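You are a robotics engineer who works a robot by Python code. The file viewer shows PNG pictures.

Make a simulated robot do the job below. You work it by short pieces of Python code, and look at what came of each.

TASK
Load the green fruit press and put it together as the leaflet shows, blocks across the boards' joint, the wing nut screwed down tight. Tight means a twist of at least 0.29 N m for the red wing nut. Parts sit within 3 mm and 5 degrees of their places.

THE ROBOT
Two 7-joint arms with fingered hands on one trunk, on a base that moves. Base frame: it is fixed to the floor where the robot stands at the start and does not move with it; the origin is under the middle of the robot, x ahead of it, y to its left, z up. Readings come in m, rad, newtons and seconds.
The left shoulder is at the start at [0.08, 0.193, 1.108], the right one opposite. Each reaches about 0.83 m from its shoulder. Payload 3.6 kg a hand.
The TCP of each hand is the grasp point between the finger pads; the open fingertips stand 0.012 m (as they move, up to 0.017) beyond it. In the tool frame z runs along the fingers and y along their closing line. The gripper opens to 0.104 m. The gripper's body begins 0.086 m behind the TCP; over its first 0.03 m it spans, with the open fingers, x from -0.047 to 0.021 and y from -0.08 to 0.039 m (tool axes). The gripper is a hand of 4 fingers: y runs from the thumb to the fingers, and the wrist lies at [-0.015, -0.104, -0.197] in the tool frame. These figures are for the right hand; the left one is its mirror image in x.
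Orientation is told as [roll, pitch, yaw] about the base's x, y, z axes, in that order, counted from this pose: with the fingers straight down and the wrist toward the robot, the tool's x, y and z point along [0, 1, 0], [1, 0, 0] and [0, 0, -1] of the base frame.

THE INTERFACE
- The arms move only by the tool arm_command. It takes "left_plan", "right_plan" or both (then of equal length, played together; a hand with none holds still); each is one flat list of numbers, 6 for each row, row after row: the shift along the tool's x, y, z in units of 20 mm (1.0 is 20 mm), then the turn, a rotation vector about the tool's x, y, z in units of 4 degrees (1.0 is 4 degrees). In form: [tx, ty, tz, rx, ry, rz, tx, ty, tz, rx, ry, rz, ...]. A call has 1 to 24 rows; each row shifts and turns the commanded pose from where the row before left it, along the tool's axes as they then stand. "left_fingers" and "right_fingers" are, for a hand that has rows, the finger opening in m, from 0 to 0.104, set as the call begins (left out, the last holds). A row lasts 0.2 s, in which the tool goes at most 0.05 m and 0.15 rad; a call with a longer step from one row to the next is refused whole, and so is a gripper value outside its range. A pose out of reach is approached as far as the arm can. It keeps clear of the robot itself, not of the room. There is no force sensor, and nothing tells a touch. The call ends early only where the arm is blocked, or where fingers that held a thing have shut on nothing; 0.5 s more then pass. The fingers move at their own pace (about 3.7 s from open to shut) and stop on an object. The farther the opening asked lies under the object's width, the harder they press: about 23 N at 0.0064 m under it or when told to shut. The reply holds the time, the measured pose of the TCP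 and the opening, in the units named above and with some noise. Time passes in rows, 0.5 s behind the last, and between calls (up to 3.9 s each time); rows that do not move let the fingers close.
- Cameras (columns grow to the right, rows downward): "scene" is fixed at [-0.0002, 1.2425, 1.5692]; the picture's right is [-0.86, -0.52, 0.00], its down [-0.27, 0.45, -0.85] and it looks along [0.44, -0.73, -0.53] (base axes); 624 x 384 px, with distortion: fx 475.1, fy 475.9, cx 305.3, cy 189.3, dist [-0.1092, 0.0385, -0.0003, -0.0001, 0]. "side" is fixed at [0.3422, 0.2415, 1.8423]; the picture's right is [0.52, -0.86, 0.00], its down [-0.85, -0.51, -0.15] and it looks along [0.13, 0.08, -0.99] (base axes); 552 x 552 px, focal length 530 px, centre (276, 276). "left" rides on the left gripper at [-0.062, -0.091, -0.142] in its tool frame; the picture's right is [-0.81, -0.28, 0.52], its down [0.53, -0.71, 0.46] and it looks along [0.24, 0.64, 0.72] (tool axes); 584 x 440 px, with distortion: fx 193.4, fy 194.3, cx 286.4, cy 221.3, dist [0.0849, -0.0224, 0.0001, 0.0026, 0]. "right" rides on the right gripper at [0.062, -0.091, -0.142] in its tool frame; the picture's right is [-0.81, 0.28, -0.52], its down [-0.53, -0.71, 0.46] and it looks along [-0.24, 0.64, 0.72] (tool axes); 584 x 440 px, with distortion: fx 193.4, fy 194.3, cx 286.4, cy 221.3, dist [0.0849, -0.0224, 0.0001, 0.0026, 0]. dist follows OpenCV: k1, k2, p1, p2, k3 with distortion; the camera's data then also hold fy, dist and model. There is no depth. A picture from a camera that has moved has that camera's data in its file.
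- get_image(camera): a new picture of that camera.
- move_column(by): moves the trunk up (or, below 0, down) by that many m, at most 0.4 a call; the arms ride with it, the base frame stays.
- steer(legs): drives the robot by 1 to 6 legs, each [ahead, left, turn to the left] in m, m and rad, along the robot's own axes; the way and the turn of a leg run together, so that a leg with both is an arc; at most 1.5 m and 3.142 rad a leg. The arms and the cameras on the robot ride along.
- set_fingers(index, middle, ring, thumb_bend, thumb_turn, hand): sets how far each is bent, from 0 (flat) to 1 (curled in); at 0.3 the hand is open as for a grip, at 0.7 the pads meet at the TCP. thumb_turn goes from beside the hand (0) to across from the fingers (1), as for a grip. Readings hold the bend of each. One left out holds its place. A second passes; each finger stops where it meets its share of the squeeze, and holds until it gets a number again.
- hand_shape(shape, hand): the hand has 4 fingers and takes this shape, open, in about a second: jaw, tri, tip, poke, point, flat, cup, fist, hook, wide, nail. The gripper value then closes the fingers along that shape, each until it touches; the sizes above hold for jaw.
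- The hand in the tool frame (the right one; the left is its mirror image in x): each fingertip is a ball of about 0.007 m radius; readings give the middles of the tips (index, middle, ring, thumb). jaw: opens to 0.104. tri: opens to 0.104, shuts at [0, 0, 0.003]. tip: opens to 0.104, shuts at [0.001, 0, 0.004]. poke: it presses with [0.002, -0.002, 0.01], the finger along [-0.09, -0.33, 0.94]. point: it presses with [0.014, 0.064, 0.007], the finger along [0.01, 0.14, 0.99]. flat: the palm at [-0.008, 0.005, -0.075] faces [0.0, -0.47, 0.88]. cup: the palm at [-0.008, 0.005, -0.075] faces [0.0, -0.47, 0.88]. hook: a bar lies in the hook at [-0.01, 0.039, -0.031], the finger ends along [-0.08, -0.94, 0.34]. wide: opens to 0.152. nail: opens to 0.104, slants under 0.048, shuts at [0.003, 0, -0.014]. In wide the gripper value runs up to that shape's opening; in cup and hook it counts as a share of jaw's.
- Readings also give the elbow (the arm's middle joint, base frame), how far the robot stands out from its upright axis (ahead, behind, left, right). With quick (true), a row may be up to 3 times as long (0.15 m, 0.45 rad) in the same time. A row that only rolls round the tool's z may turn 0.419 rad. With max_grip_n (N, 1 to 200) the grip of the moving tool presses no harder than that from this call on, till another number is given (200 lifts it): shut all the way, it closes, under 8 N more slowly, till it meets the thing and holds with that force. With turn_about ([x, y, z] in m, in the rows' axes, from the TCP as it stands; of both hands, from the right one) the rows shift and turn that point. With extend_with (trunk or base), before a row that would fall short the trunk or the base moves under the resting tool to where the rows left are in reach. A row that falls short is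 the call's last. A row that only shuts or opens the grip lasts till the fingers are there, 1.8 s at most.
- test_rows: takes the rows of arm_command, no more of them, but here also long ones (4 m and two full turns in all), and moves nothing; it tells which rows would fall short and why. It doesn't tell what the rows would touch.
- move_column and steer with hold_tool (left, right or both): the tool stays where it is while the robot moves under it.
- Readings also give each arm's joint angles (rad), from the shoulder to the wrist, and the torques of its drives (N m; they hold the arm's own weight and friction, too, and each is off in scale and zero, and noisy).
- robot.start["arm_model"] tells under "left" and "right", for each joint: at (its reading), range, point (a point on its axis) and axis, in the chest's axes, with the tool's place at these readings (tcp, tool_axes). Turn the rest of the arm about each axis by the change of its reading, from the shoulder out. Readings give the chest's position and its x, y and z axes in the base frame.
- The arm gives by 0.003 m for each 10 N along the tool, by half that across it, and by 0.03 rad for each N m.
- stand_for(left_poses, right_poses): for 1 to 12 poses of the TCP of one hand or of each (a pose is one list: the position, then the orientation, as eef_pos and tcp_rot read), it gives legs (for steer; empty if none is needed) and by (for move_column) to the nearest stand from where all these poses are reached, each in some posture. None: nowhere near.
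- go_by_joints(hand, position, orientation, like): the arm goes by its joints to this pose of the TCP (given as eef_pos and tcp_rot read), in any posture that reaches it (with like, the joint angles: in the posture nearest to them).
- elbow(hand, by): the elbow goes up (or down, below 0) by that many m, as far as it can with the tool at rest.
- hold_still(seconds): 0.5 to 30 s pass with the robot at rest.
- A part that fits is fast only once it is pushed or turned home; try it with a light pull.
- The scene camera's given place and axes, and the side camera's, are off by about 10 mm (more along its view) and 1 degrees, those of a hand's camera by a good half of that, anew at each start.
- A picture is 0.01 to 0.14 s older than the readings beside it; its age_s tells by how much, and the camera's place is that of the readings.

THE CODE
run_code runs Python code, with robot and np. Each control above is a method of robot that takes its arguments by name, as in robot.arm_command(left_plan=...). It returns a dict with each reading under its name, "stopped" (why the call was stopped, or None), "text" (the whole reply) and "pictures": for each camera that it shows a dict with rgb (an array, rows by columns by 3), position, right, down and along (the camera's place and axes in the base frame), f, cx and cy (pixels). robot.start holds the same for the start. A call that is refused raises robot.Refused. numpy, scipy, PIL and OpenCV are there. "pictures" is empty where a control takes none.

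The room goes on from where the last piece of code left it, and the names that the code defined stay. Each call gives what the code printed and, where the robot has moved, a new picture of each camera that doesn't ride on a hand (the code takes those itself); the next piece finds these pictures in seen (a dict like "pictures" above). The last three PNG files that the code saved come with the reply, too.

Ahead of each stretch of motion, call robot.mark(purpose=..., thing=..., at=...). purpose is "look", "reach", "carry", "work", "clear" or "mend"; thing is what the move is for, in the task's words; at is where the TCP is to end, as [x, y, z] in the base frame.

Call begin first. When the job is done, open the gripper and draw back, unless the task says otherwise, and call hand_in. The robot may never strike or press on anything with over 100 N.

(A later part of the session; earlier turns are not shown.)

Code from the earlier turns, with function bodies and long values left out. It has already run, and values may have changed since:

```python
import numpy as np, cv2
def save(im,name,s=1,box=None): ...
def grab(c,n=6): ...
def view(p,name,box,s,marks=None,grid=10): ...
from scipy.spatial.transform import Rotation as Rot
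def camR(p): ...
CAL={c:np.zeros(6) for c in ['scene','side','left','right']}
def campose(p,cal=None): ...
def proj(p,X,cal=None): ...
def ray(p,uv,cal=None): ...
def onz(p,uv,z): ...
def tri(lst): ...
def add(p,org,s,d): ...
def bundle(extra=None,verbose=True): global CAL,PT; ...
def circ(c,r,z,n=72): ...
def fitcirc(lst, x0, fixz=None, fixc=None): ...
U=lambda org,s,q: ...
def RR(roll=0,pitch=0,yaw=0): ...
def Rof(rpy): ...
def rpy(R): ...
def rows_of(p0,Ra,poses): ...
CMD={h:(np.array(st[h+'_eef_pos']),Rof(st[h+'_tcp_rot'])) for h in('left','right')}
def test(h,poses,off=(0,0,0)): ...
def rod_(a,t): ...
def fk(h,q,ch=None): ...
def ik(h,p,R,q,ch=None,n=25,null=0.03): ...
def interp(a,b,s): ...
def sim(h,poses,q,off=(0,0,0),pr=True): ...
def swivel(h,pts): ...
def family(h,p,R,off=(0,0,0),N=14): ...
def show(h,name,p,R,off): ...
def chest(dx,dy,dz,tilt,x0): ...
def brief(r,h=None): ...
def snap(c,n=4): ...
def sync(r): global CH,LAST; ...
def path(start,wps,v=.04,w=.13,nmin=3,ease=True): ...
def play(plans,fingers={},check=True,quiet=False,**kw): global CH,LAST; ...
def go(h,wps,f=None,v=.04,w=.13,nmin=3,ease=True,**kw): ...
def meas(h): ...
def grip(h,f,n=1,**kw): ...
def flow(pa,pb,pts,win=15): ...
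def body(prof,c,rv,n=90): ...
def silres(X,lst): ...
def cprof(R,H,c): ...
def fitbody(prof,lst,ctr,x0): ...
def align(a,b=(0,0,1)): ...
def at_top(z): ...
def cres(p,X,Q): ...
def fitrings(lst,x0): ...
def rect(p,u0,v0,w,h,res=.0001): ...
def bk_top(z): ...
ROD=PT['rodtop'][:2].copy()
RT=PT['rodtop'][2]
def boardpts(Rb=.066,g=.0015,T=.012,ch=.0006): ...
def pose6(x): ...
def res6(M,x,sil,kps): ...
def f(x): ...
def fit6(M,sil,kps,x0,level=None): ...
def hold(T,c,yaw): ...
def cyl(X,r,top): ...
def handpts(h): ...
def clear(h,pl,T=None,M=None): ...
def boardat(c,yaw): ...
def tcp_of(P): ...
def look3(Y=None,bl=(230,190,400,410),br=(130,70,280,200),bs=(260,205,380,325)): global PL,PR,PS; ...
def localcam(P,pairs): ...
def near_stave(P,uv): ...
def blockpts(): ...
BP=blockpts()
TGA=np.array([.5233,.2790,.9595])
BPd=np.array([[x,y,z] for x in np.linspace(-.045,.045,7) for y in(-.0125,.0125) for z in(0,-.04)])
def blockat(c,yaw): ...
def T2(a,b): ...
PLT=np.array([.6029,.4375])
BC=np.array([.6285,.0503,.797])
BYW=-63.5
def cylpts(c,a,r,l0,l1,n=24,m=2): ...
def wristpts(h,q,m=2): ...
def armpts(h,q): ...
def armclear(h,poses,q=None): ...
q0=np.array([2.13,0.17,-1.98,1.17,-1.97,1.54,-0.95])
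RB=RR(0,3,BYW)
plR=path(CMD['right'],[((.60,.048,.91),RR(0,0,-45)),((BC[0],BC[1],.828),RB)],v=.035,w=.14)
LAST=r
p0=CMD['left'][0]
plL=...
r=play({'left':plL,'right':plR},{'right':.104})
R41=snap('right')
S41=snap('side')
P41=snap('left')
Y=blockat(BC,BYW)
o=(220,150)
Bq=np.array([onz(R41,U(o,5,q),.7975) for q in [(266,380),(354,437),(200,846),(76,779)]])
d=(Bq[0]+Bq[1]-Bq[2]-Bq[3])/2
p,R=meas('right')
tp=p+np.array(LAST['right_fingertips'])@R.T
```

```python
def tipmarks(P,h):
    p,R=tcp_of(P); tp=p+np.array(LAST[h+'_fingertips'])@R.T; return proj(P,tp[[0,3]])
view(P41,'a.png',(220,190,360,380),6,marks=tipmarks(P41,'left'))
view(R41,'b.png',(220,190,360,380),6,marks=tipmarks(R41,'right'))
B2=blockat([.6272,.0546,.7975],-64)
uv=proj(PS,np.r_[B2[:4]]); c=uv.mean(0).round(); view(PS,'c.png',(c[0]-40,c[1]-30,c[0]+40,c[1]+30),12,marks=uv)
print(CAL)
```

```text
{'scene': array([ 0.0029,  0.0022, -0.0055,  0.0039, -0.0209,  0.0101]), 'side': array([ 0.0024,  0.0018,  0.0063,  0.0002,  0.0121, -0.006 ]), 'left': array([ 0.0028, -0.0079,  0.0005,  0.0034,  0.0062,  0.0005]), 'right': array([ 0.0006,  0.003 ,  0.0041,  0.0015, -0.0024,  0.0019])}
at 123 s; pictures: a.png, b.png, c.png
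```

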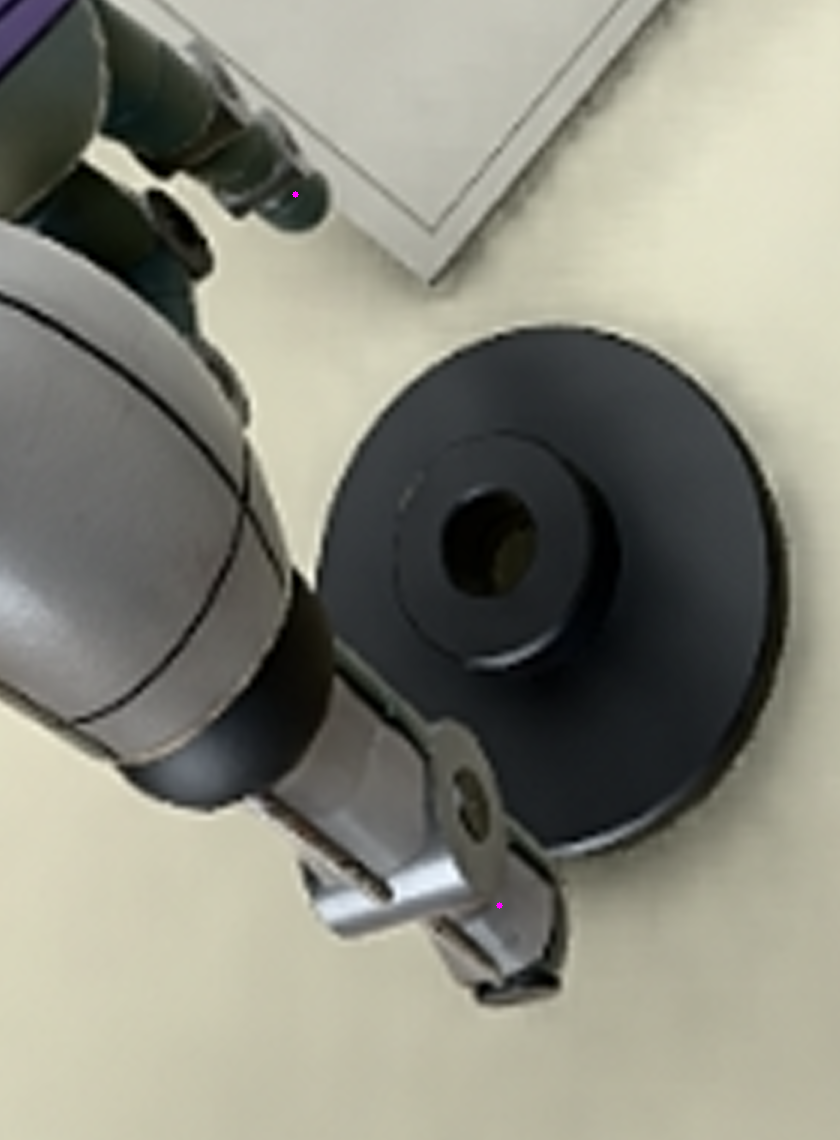

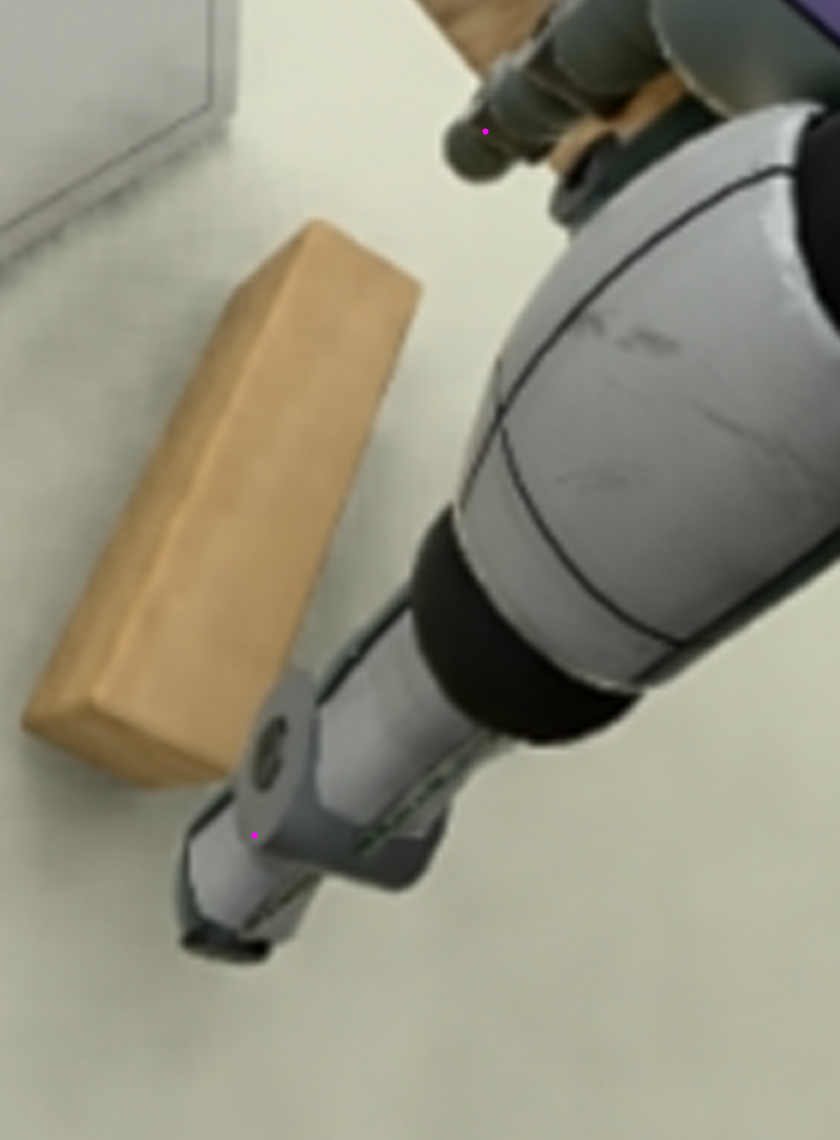

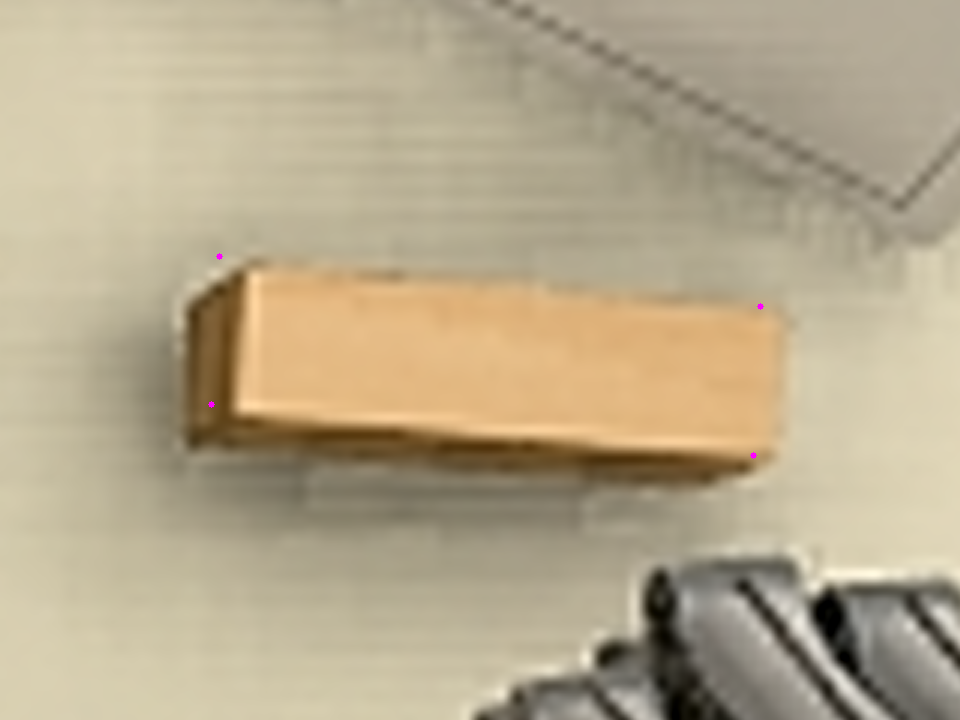

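```python
RB=RR(0,3,-64)
r=go('right',[((.6298,.0513,.789),RB)],v=.02)
R42=snap('right')
view(R42,'a.png',(220,150,380,350),5,marks=proj(R42,blockat([.6272,.0546,.7975],-64)))
```

```text
t 126.5 stopped None
right [0.6296 0.0531 0.79  ] [  0.11   3.04 -63.88] w 0.0973 tip [0.31, 0.93, 0.95, 0.33, 0.97]
  tips [[-0.0006, 0.0585, 0.002], [-0.0084, -0.0034, -0.0471], [-0.0247, -0.0072, -0.0548], [-0.0001, -0.0593, 0.0019]]
  q [1.937, 0.227, -1.637, 1.154, -2.222, 1.682, -1.066] tau [19.04, 0.14, 5.32, 0.72, -0.62, 0.2, 0.02] elbow [0.3807, -0.0814, 1.0449]
  err mm [-0.2  1.8  1. ] deg [ 0.08 -0.09  0.11]
at 127 s; pictures: scene, side, a.png
```

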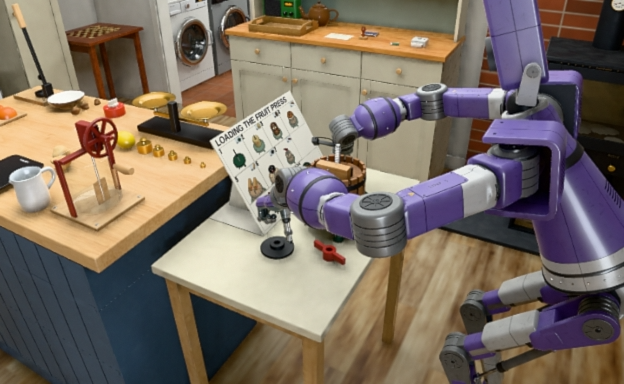

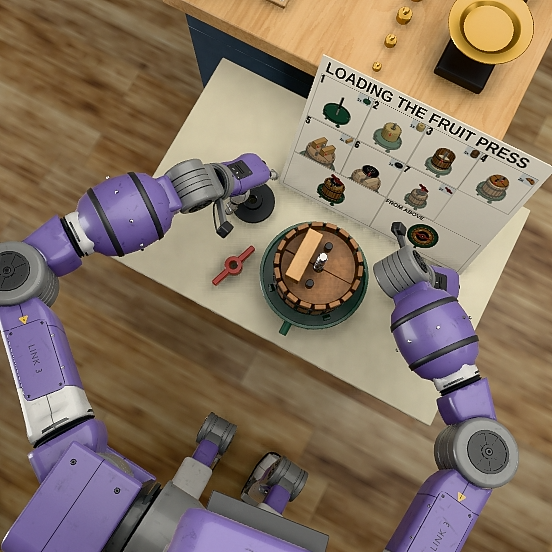

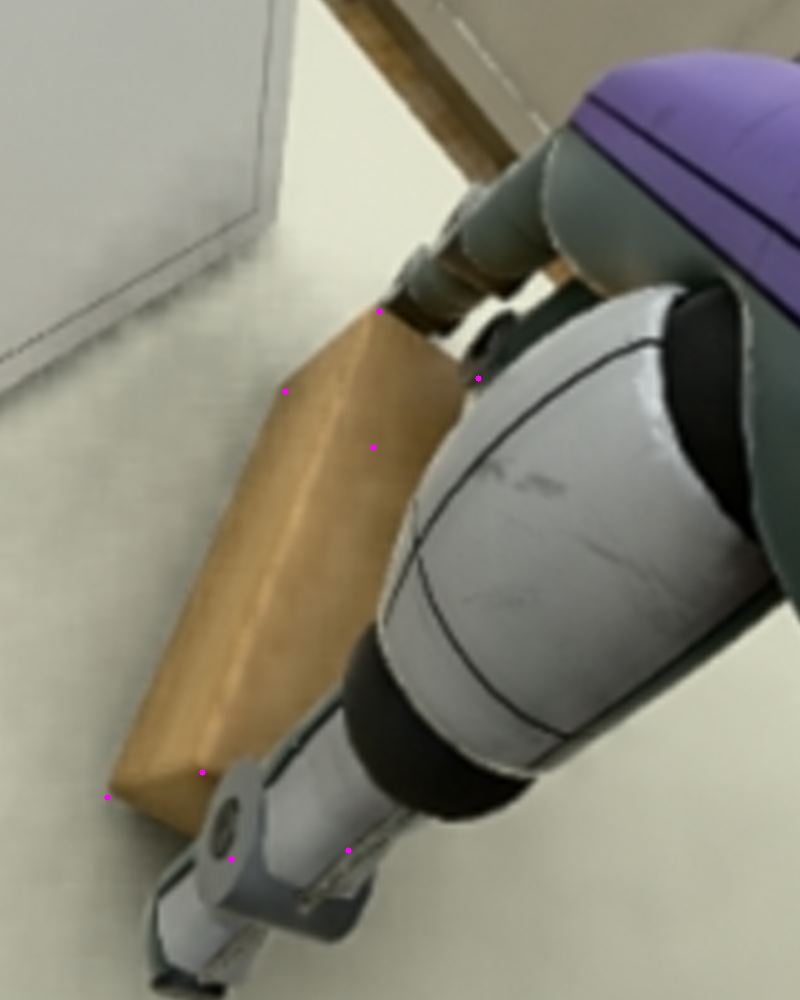

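```python
p0=CMD['right'][0]+RB[:,0]*-.0017
r=play({'right':[(p0,RB)]*6},{'right':0.0},check=False,max_grip_n=14)
R43=snap('right')
view(R43,'a.png',(220,150,380,350),5,marks=proj(R43,blockat([.6272,.0546,.7975],-64)))
```

```text
t 130.5 stopped None
right [0.6265 0.0509 0.7897] [  0.11   3.04 -63.88] w 0.0862 tip [0.38, 0.99, 1.0, 0.36, 0.98]
  tips [[0.001, 0.0486, 0.0044], [-0.0094, -0.0044, -0.0559], [-0.0249, -0.006, -0.0636], [0.0001, -0.0521, 0.0036]]
  q [1.937, 0.234, -1.637, 1.168, -2.222, 1.688, -1.061] tau [18.92, -0.32, 5.11, 0.55, -0.57, 0.16, 0.04] elbow [0.384, -0.0854, 1.0482]
  err mm [-1.8  0.3  0.7] deg [ 0.08 -0.09  0.11]
at 130 s; pictures: scene, side, a.png
```

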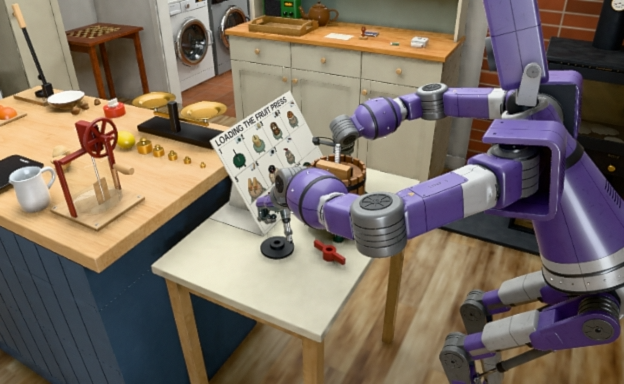

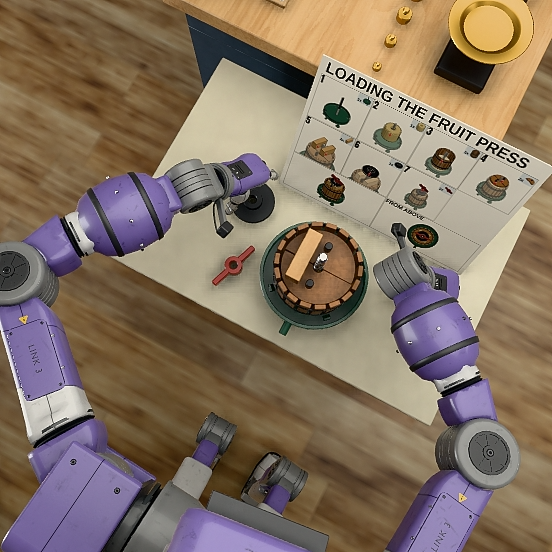

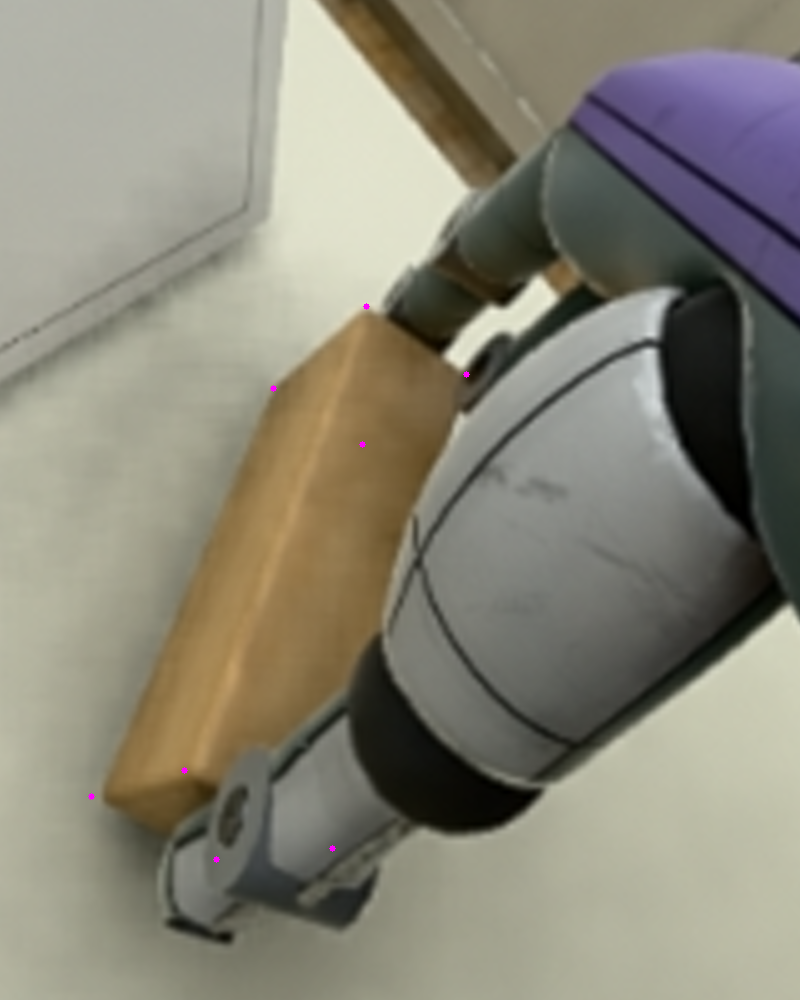

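```python
p,R=meas('right')
TBk=(np.array([.0005,-.0020,-.0078]),R.T@Rot.from_euler('z',-63.5,degrees=True).as_matrix())
TGB=np.array([.5263,.2190,.9608])
pf,Rf=hold(TBk,TGB,2.9); print(pf,np.degrees(rpy(Rf)))
p0=CMD['right'][0]
wps=[(p0+[-.001,0,.04],RB),((.607,.075,.93),RR(0,3,-42)),((.54,.185,1.003),RR(0,3,-4)),(pf+[0,-.002,.038],Rf),(pf+[0,0,.008],Rf)]
pl=path(CMD['right'],wps,v=.03)
clear('right',pl,TBk,BPd); armclear('right',pl[::2])
print(test('right',pl)['text'])
```

```text
[0.5279 0.2186 0.9529] [0.1146 3.0367 2.5152]
[0.628 0.051 0.8  ] yaw  -64 hand: rod 0.077 basket 0.036 | part: rod 0.169 basket 0.099 minz 0.768
[0.628 0.051 0.823] yaw  -64 hand: rod 0.078 basket 0.054 | part: rod 0.169 basket 0.099 minz 0.791
[0.626 0.052 0.851] yaw  -62 hand: rod 0.084 basket 0.067 | part: rod 0.167 basket 0.097 minz 0.818
[0.621 0.057 0.878] yaw  -57 hand: rod 0.093 basket 0.077 | part: rod 0.160 basket 0.090 minz 0.846
[0.615 0.064 0.903] yaw  -51 hand: rod 0.093 basket 0.071 | part: rod 0.150 basket 0.080 minz 0.871
[0.609 0.073 0.925] yaw  -44 hand: rod 0.086 basket 0.063 | part: rod 0.139 basket 0.069 minz 0.893
[0.6   0.085 0.945] yaw  -37 hand: rod 0.084 basket 0.052 | part: rod 0.126 basket 0.056 minz 0.913
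[0.589 0.101 0.963] yaw  -30 hand: rod 0.087 basket 0.043 | part: rod 0.110 basket 0.040 minz 0.931
[0.576 0.12  0.979] yaw  -23 hand: rod 0.093 basket 0.041 | part: rod 0.092 basket 0.022 minz 0.946
[0.563 0.142 0.991] yaw  -16 hand: rod 0.079 basket 0.045 | part: rod 0.074 basket 0.019 minz 0.959
[0.55  0.165 1.   ] yaw   -9 hand: rod 0.065 basket 0.051 | part: rod 0.058 basket 0.027 minz 0.968
[0.538 0.19  1.003] yaw   -3 hand: rod 0.054 basket 0.048 | part: rod 0.038 basket 0.029 minz 0.970
[0.528 0.215 0.994] yaw    2 hand: rod 0.041 basket 0.039 | part: rod 0.014 basket 0.021 minz 0.962
[0.528 0.218 0.972] yaw    3 hand: rod 0.025 basket 0.017 | part: rod 0.010 basket -0.001 minz 0.940
[0.528 0.219 0.961] yaw    3 hand: rod 0.020 basket 0.006 | part: rod 0.010 basket -0.012 minz 0.929
[0.628 0.051 0.8  ] arm: basket 0.026 rod 0.070 [ 2.1   0.21 -1.89  1.18 -1.99  1.57 -0.99]
[0.626 0.052 0.851] arm: basket 0.069 rod 0.075 [ 2.24  0.23 -1.94  1.26 -1.87  1.59 -1.  ]
[0.615 0.064 0.903] arm: basket 0.102 rod 0.098 [ 2.36  0.29 -1.93  1.43 -1.85  1.57 -1.13]
[0.6   0.085 0.945] arm: basket 0.136 rod 0.126 [ 2.43  0.35 -1.86  1.56 -1.86  1.54 -1.29]
[0.576 0.12  0.979] arm: basket 0.166 rod 0.132 [ 2.46  0.36 -1.77  1.66 -1.86  1.53 -1.44]
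[0.55  0.165 1.   ] arm: basket 0.186 rod 0.142 [ 2.47  0.32 -1.68  1.72 -1.85  1.51 -1.58]
[0.528 0.215 0.994] arm: basket 0.179 rod 0.135 [ 2.43  0.25 -1.63  1.73 -1.88  1.47 -1.67]
[0.528 0.219 0.961] arm: basket 0.146 rod 0.107 [ 2.37  0.24 -1.66  1.75 -1.94  1.44 -1.63]
every row is in reach
right fingertips at the last pose, as now bent (base frame): [[0.575, 0.221, 0.954], [0.527, 0.21, 1.017], [0.526, 0.194, 1.024], [0.475, 0.217, 0.961]]
at 130 s; pictures: scene, side
```

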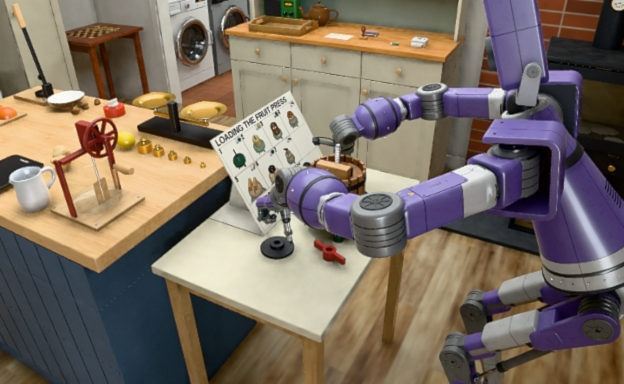

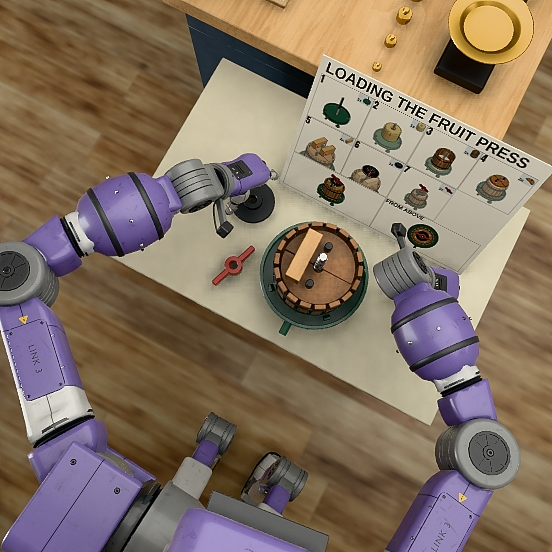

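```python
robot.mark(purpose='carry',thing='second block',at=[float(v) for v in pf])
r=play({'right':pl,'left':[CMD['left']]},{'left':.058})
PR=snap('right'); PS=snap('side'); PC=snap('scene')
p,R=tcp_of(PR); Y=np.r_[p+(BP@TBk[1].T+TBk[0])@R.T]
YA=blockat([.5227,.2788,.9608],2.9)
view(PR,'a.png',(170,150,370,370),5,marks=proj(PR,np.r_[Y,YA,[[*ROD,RT]]]))
view(PS,'b.png',(260,205,380,325),9,marks=proj(PS,Y))
view(PC,'c.png',(295,125,375,205),12,marks=proj(PC,np.r_[Y[:4],YA[:4],[[*ROD,RT]]]))
```

```text
t 133.9 stopped None
right [0.5301 0.219  0.961 ] [-0.11  3.04  2.52] w 0.087 tip [0.38, 1.0, 1.0, 0.35, 0.98]
  tips [[-0.0015, 0.048, 0.0044], [-0.0092, -0.0021, -0.059], [-0.0249, -0.0043, -0.0662], [0.0008, -0.0532, 0.0028]]
  q [2.22, 0.236, -1.497, 1.737, -2.059, 1.578, -1.705] tau [16.52, 0.85, 7.07, -0.12, -0.74, -0.3, 0.07] elbow [0.3896, -0.0878, 1.1376]
  err mm [2.2 0.4 0.1] deg [-0.23 -0.01  0.02]
t 133.9 stopped None
left [0.6034 0.436  0.8252] [ -0.17   0.11 -20.  ] w 0.0592 tip [0.47, 0.93, 0.95, 0.47, 1.0]
  tips [[0.0001, 0.0362, 0.0038], [0.0088, -0.0039, -0.0466], [0.0251, -0.007, -0.0559], [0.0, -0.0374, 0.0034]]
  q [1.941, 1.073, -1.58, 1.593, 1.321, -0.766, 0.258] tau [12.1, 2.65, 7.55, -0.03, 0.0, 0.36, 0.21] elbow [0.2514, 0.6083, 1.0738]
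  err mm [ 0.5 -1.5  0.2] deg [-0.12  0.17  0.  ]
at 134 s; pictures: scene, side, a.png, b.png, c.png
```

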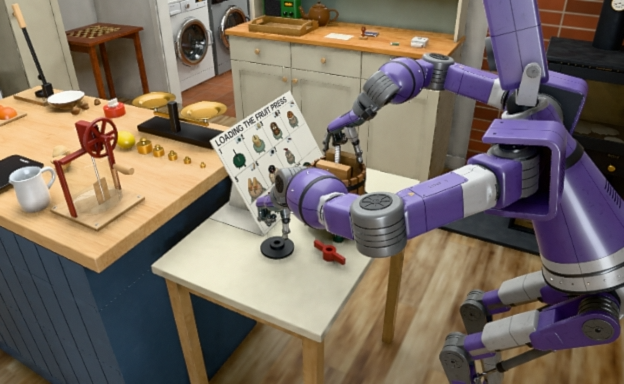

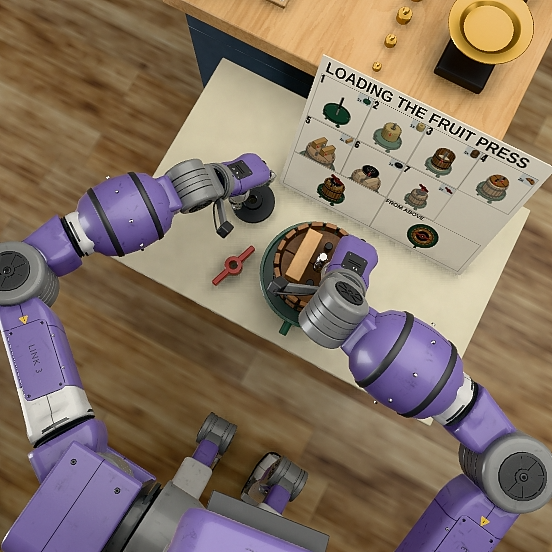

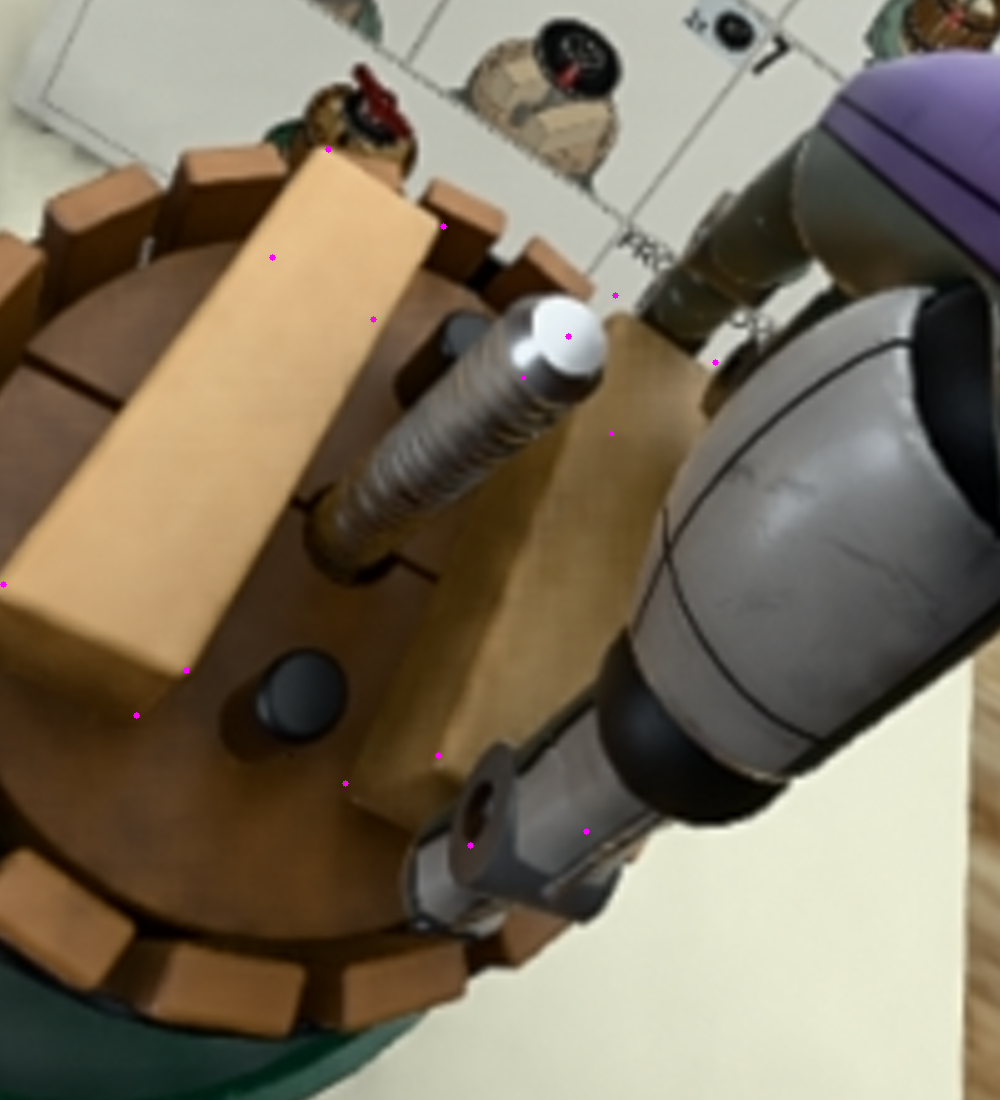

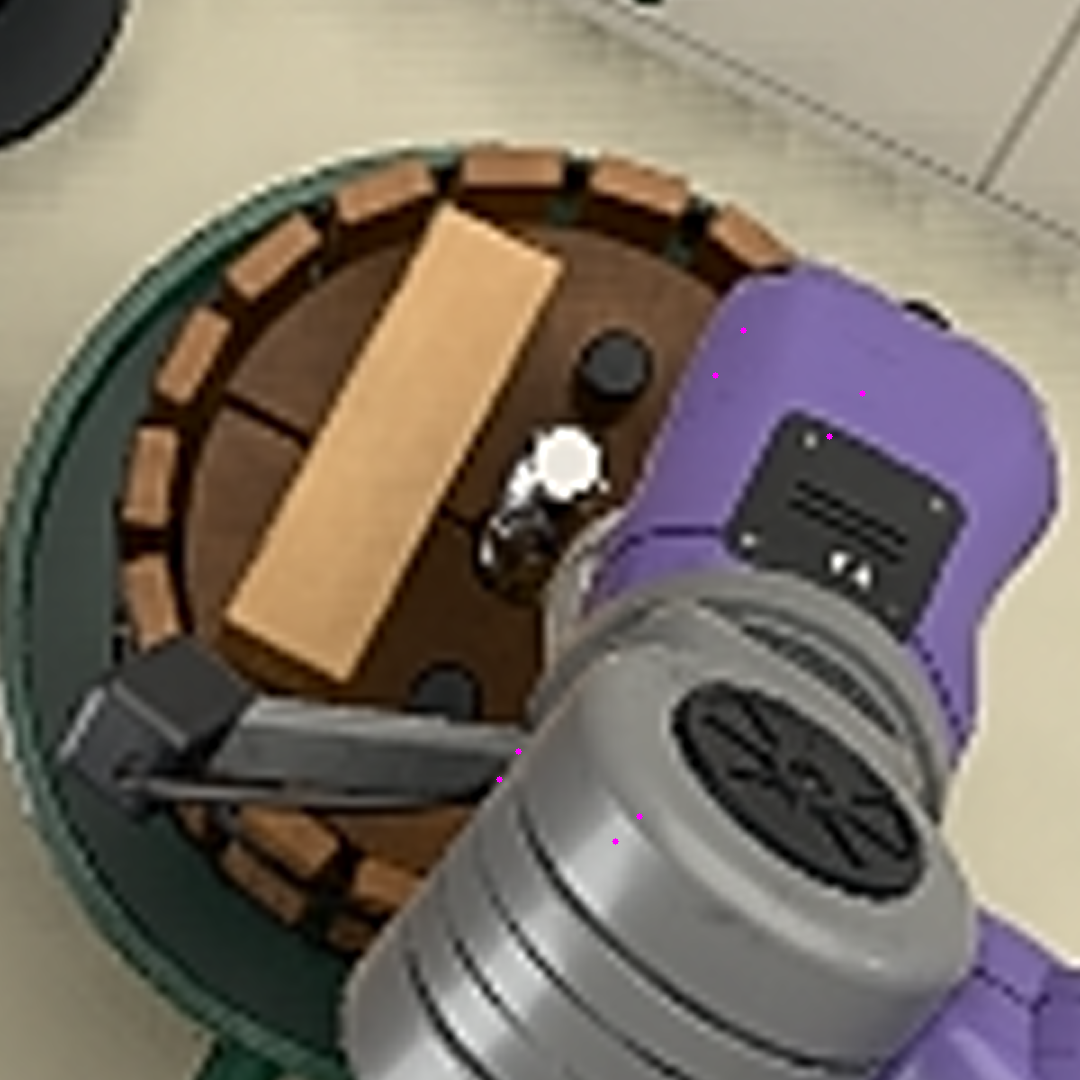

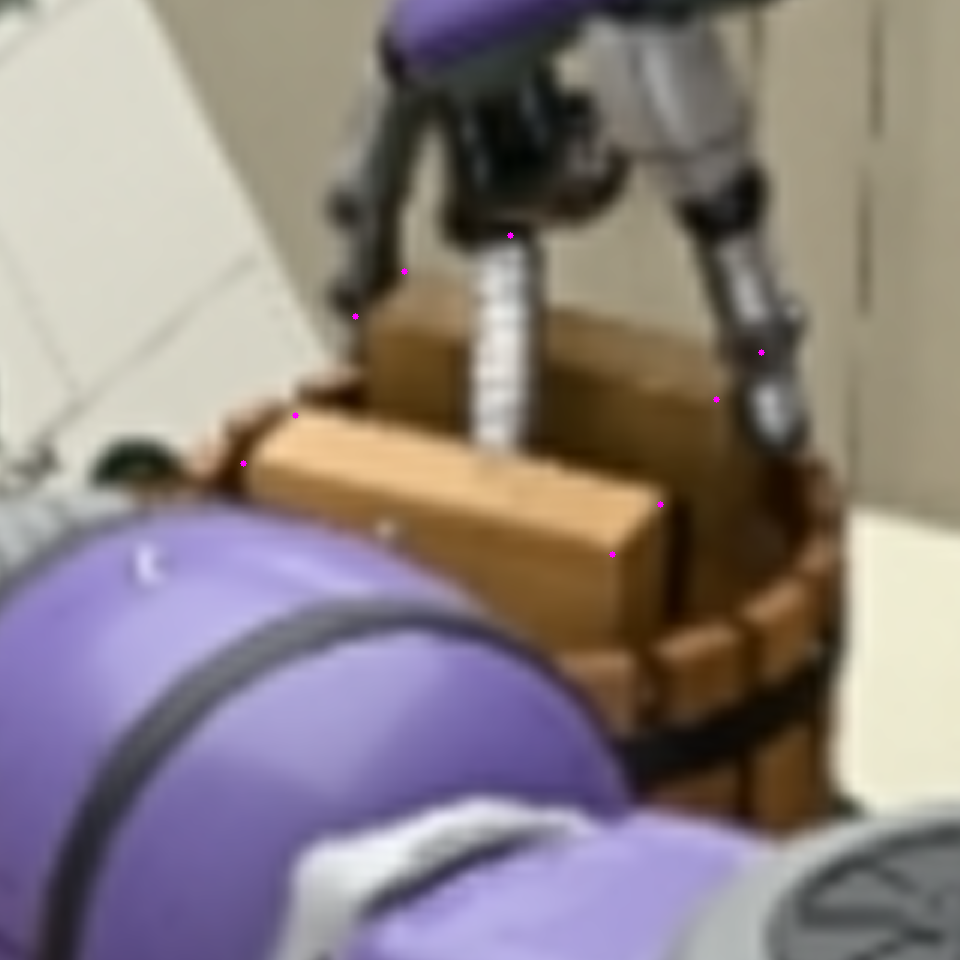

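```python
o=(170,150)
PRc=localcam(PR,[(YA[0],U(o,5,(325,146))),(YA[1],U(o,5,(442,222))),(YA[2],U(o,5,(185,678))),(YA[3],U(o,5,(-3,594))),(np.array([*ROD,RT]),U(o,5,(567,333)))])
for z in (.967,.9688):
    a=onz(PRc,U(o,5,(619,310)),z); b=onz(PRc,U(o,5,(441,771)),z); c=onz(PRc,U(o,5,(349,799)),z-.04)
    d=a-b; yaw=np.arctan2(d[1],d[0]); print(z,a,b,c,np.linalg.norm(d),np.degrees(yaw),(a+b)/2+.0125*np.array([np.sin(yaw),-np.cos(yaw),0]))
a=onz(PRc,U(o,5,(442,222)),.9608); b=onz(PRc,U(o,5,(185,678)),.9608); d=a-b; print(a,b,np.linalg.norm(d),np.degrees(np.arctan2(d[1],d[0])))
print('joint',[onz(PRc,U(o,5,q),.9208) for q in [(28,360),(300,503),(437,578)]])
```

```text
cam shift [ 0.0012 -0.0002 -0.0015] [ 0.3  0.3  0.2  0.6 -0.7 -0.4 -0.3 -1.1  0.6  0.8  0.4 -0.1 -0.5]
0.967 [0.5717 0.2317 0.967 ] [0.4823 0.2278 0.967 ] [0.4821 0.2272 0.927 ] 0.08941898386444505 2.5021205389001047 [0.5275 0.2172 0.967 ]
0.9688 [0.57   0.2322 0.9688] [0.4818 0.2284 0.9688] [0.4817 0.2277 0.9288] 0.08823762598664528 2.502120538900132 [0.5265 0.2178 0.9688]
[0.5688 0.2691 0.9608] [0.4784 0.2635 0.9608] 0.09056675355932599 3.52230260915134
joint [array([0.5204, 0.3137, 0.9208]), array([0.5238, 0.2603, 0.9208]), array([0.5254, 0.2291, 0.9208])]
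at 134 s; pictures: none, as the robot has not moved
```

```python
p0,R=CMD['right']; R2=Rot.from_euler('z',.4,degrees=True).as_matrix()@R
r=play({'right':[(p0+[-.0004,.0012,-.003],R2),(p0+[-.0005,.0014,-.006],R2),(p0+[-.0005,.0014,-.008],R2)]},check=False)
def measB():
    global PR
    PR=snap('right')
    view(PR,'a.png',(165,140,365,360),5,marks=proj(PR,np.r_[blockat(TGB,2.9),YA,[[*ROD,RT]]]))
    im=PR['rgb'].astype(float); im=(255*(im/255)**.6).astype(np.uint8); view(im,'b.png',(165,140,365,360),5)
measB()
```

```text
t 134.9 stopped None
right [0.5277 0.2192 0.9552] [-0.06  2.86  3.04] w 0.0869 tip [0.38, 1.0, 1.0, 0.35, 0.98]
  tips [[0.0, 0.0478, 0.0044], [-0.0092, -0.0021, -0.059], [-0.0249, -0.0043, -0.0662], [0.0008, -0.0532, 0.0028]]
  q [2.211, 0.236, -1.506, 1.745, -2.072, 1.567, -1.7] tau [15.04, 0.05, 5.95, -0.29, -0.34, -0.08, 0.0] elbow [0.389, -0.084, 1.134]
  err mm [ 0.3 -0.8  2.3] deg [-0.16 -0.18  0.13]
at 135 s; pictures: scene, side, a.png, b.png
```

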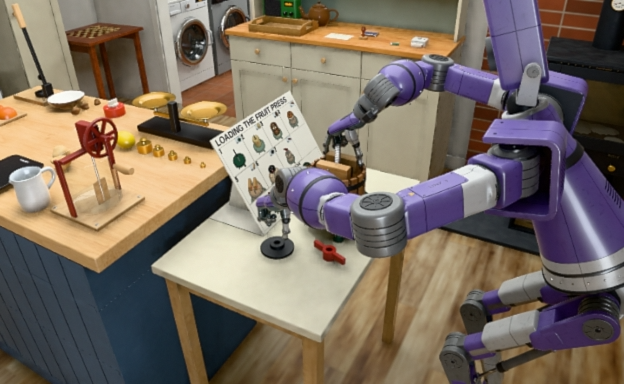

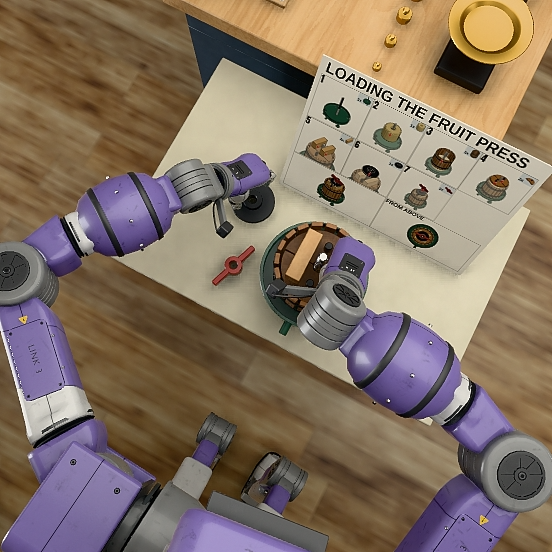

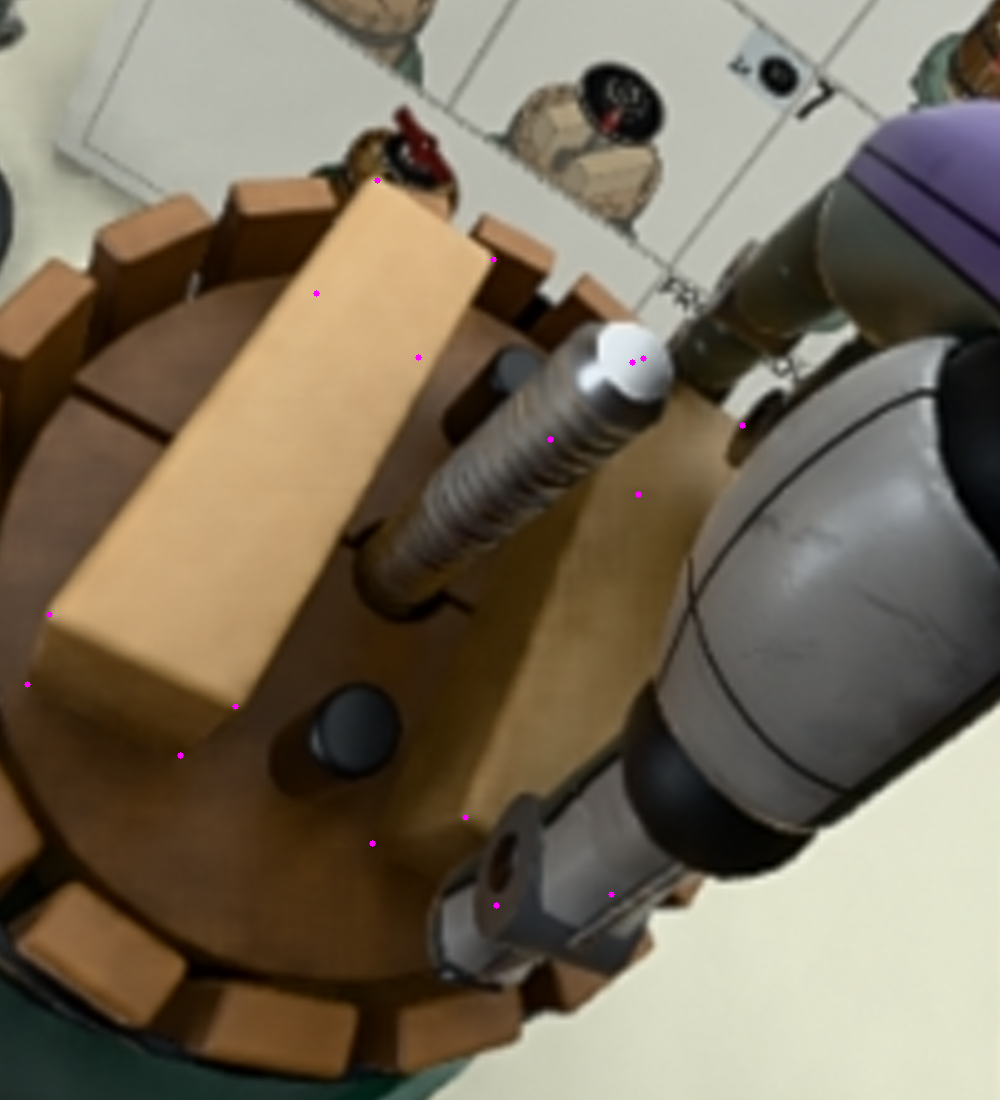

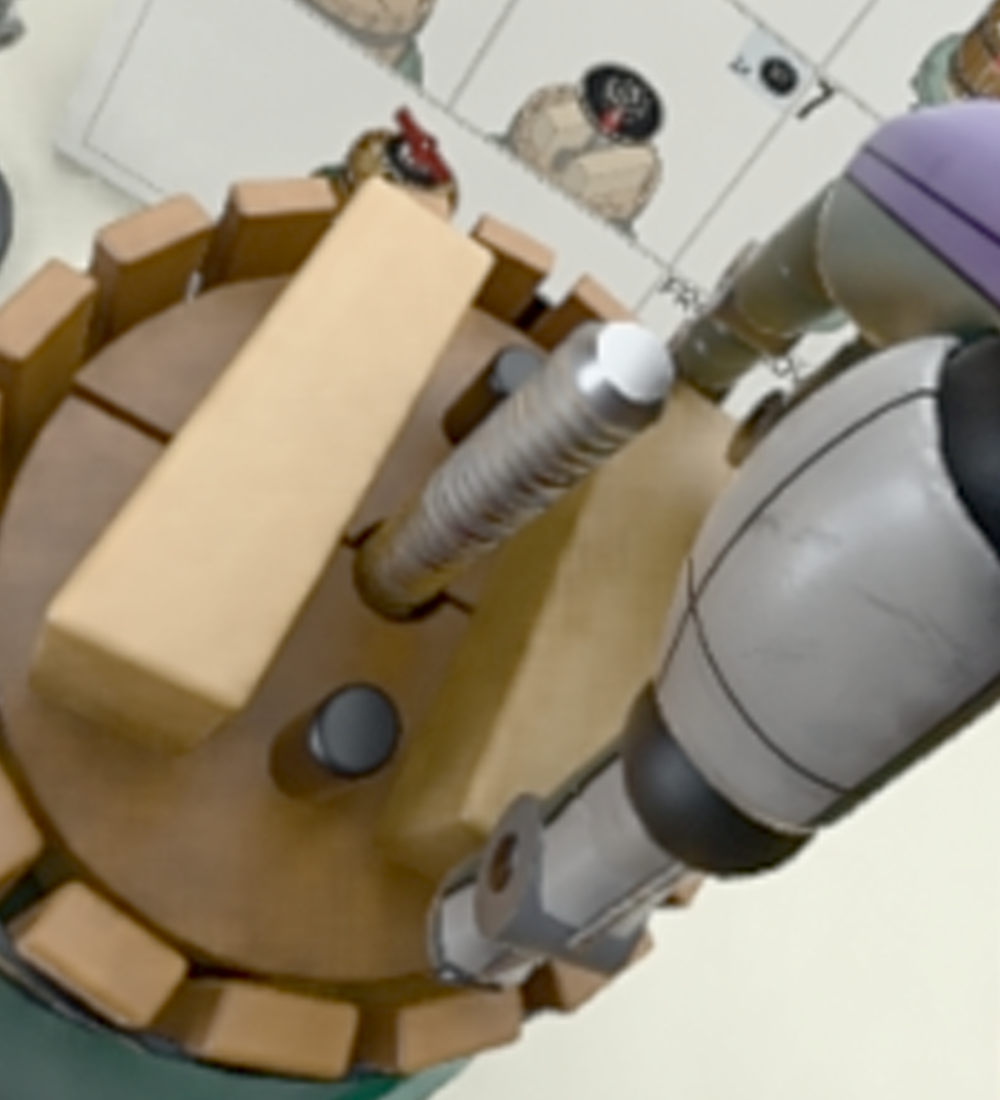

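```python
p0,R=CMD['right']
PARK=(np.array([.51,.045,.965]),RR(0,-20,36))
plR=path((p0+[0,0,.0015],R),[(p0+[-.002,0,.036],R),((.518,.15,1.005),RR(0,-4,14)),PARK],v=.03)
print(test('right',plR)['text']); clear('right',plR); armclear('right',plR[::3]+[plR[-1]])
o=(220,190)
print('boss',fitcirc([(P41,o,6,[(495,430),(396,560),(490,668),(587,540),(425,465),(560,628),(415,625),(565,470)])],[*PLT,.782,.0195],fixz=.782))
print('hole',fitcirc([(P41,o,6,[(497,489),(442,545),(485,597),(537,545),(458,503),(522,582)])],[*PLT,.782,.0095],fixz=.782))
print('disc',fitcirc([(P41,o,6,[(560,325),(322,560),(400,390),(768,560),(700,765),(590,845),(715,400)])],[*PLT,.768,.045],fixz=.768))
print('boss foot',fitcirc([(P41,o,6,[(621,560),(610,505),(612,610),(585,465)])],[*PLT,.768,.02],fixc=(.6017,.4378)))
view(P41,'a.png',(275,250,340,315),14)
im=(255*(P41['rgb']/255.)**.5).astype(np.uint8); view(im,'a.png',(265,235,360,340),10,marks=proj(P41,np.r_[circ((.6017,.4378),.02,.782,16),circ((.6017,.4378),.02,.768,16),circ((.6017,.4378),.045,.768,24),circ((.6017,.4378),.045,.758,24)]))
Cc=snap('scene'); view(Cc,'b.png',(250,205,310,265),16)
```

```text
every row is in reach
right fingertips at the last pose, as now bent (base frame): [[0.548, 0.073, 0.978], [0.497, 0.025, 1.02], [0.503, 0.01, 1.026], [0.47, 0.018, 0.944]]
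[0.527 0.22  0.965] yaw    3 hand: rod 0.021 basket 0.010
[0.526 0.22  0.986] yaw    3 hand: rod 0.034 basket 0.031
[0.522 0.2   0.999] yaw    6 hand: rod 0.048 basket 0.046
[0.52  0.173 1.004] yaw   10 hand: rod 0.064 basket 0.052
[0.518 0.147 1.005] yaw   15 hand: rod 0.083 basket 0.059
[0.515 0.121 1.002] yaw   19 hand: rod 0.103 basket 0.068
[0.513 0.095 0.994] yaw   25 hand: rod 0.123 basket 0.077
[0.512 0.071 0.983] yaw   30 hand: rod 0.142 basket 0.086
[0.511 0.054 0.971] yaw   34 hand: rod 0.156 basket 0.095
[0.51  0.045 0.965] yaw   36 hand: rod 0.163 basket 0.100
[0.527 0.22  0.965] arm: basket 0.150 rod 0.111 [ 2.35  0.24 -1.63  1.75 -1.96  1.47 -1.65]
[0.52  0.173 1.004] arm: basket 0.190 rod 0.163 [ 2.4   0.44 -1.58  1.93 -1.96  1.43 -1.78]
[0.513 0.095 0.994] arm: basket 0.214 rod 0.223 [ 2.26  0.84 -1.51  2.21 -2.12  1.18 -2.07]
[0.51  0.045 0.965] arm: basket 0.238 rod 0.274 [ 2.08  1.15 -1.49  2.28 -2.18  0.78 -2.39]
[0.51  0.045 0.965] arm: basket 0.238 rod 0.274 [ 2.07  1.15 -1.48  2.28 -2.18  0.78 -2.39]
boss (array([0.6031, 0.4392, 0.782 , 0.0196]), np.float64(0.56))
hole (array([0.603 , 0.4388, 0.782 , 0.0094]), np.float64(0.15))
disc (array([0.6038, 0.4387, 0.768 , 0.0457]), np.float64(0.5))
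boss foot (array([0.6017, 0.4378, 0.7736, 0.0199]), np.float64(0.3))
at 135 s; pictures: scene, side, a.png, b.png
```

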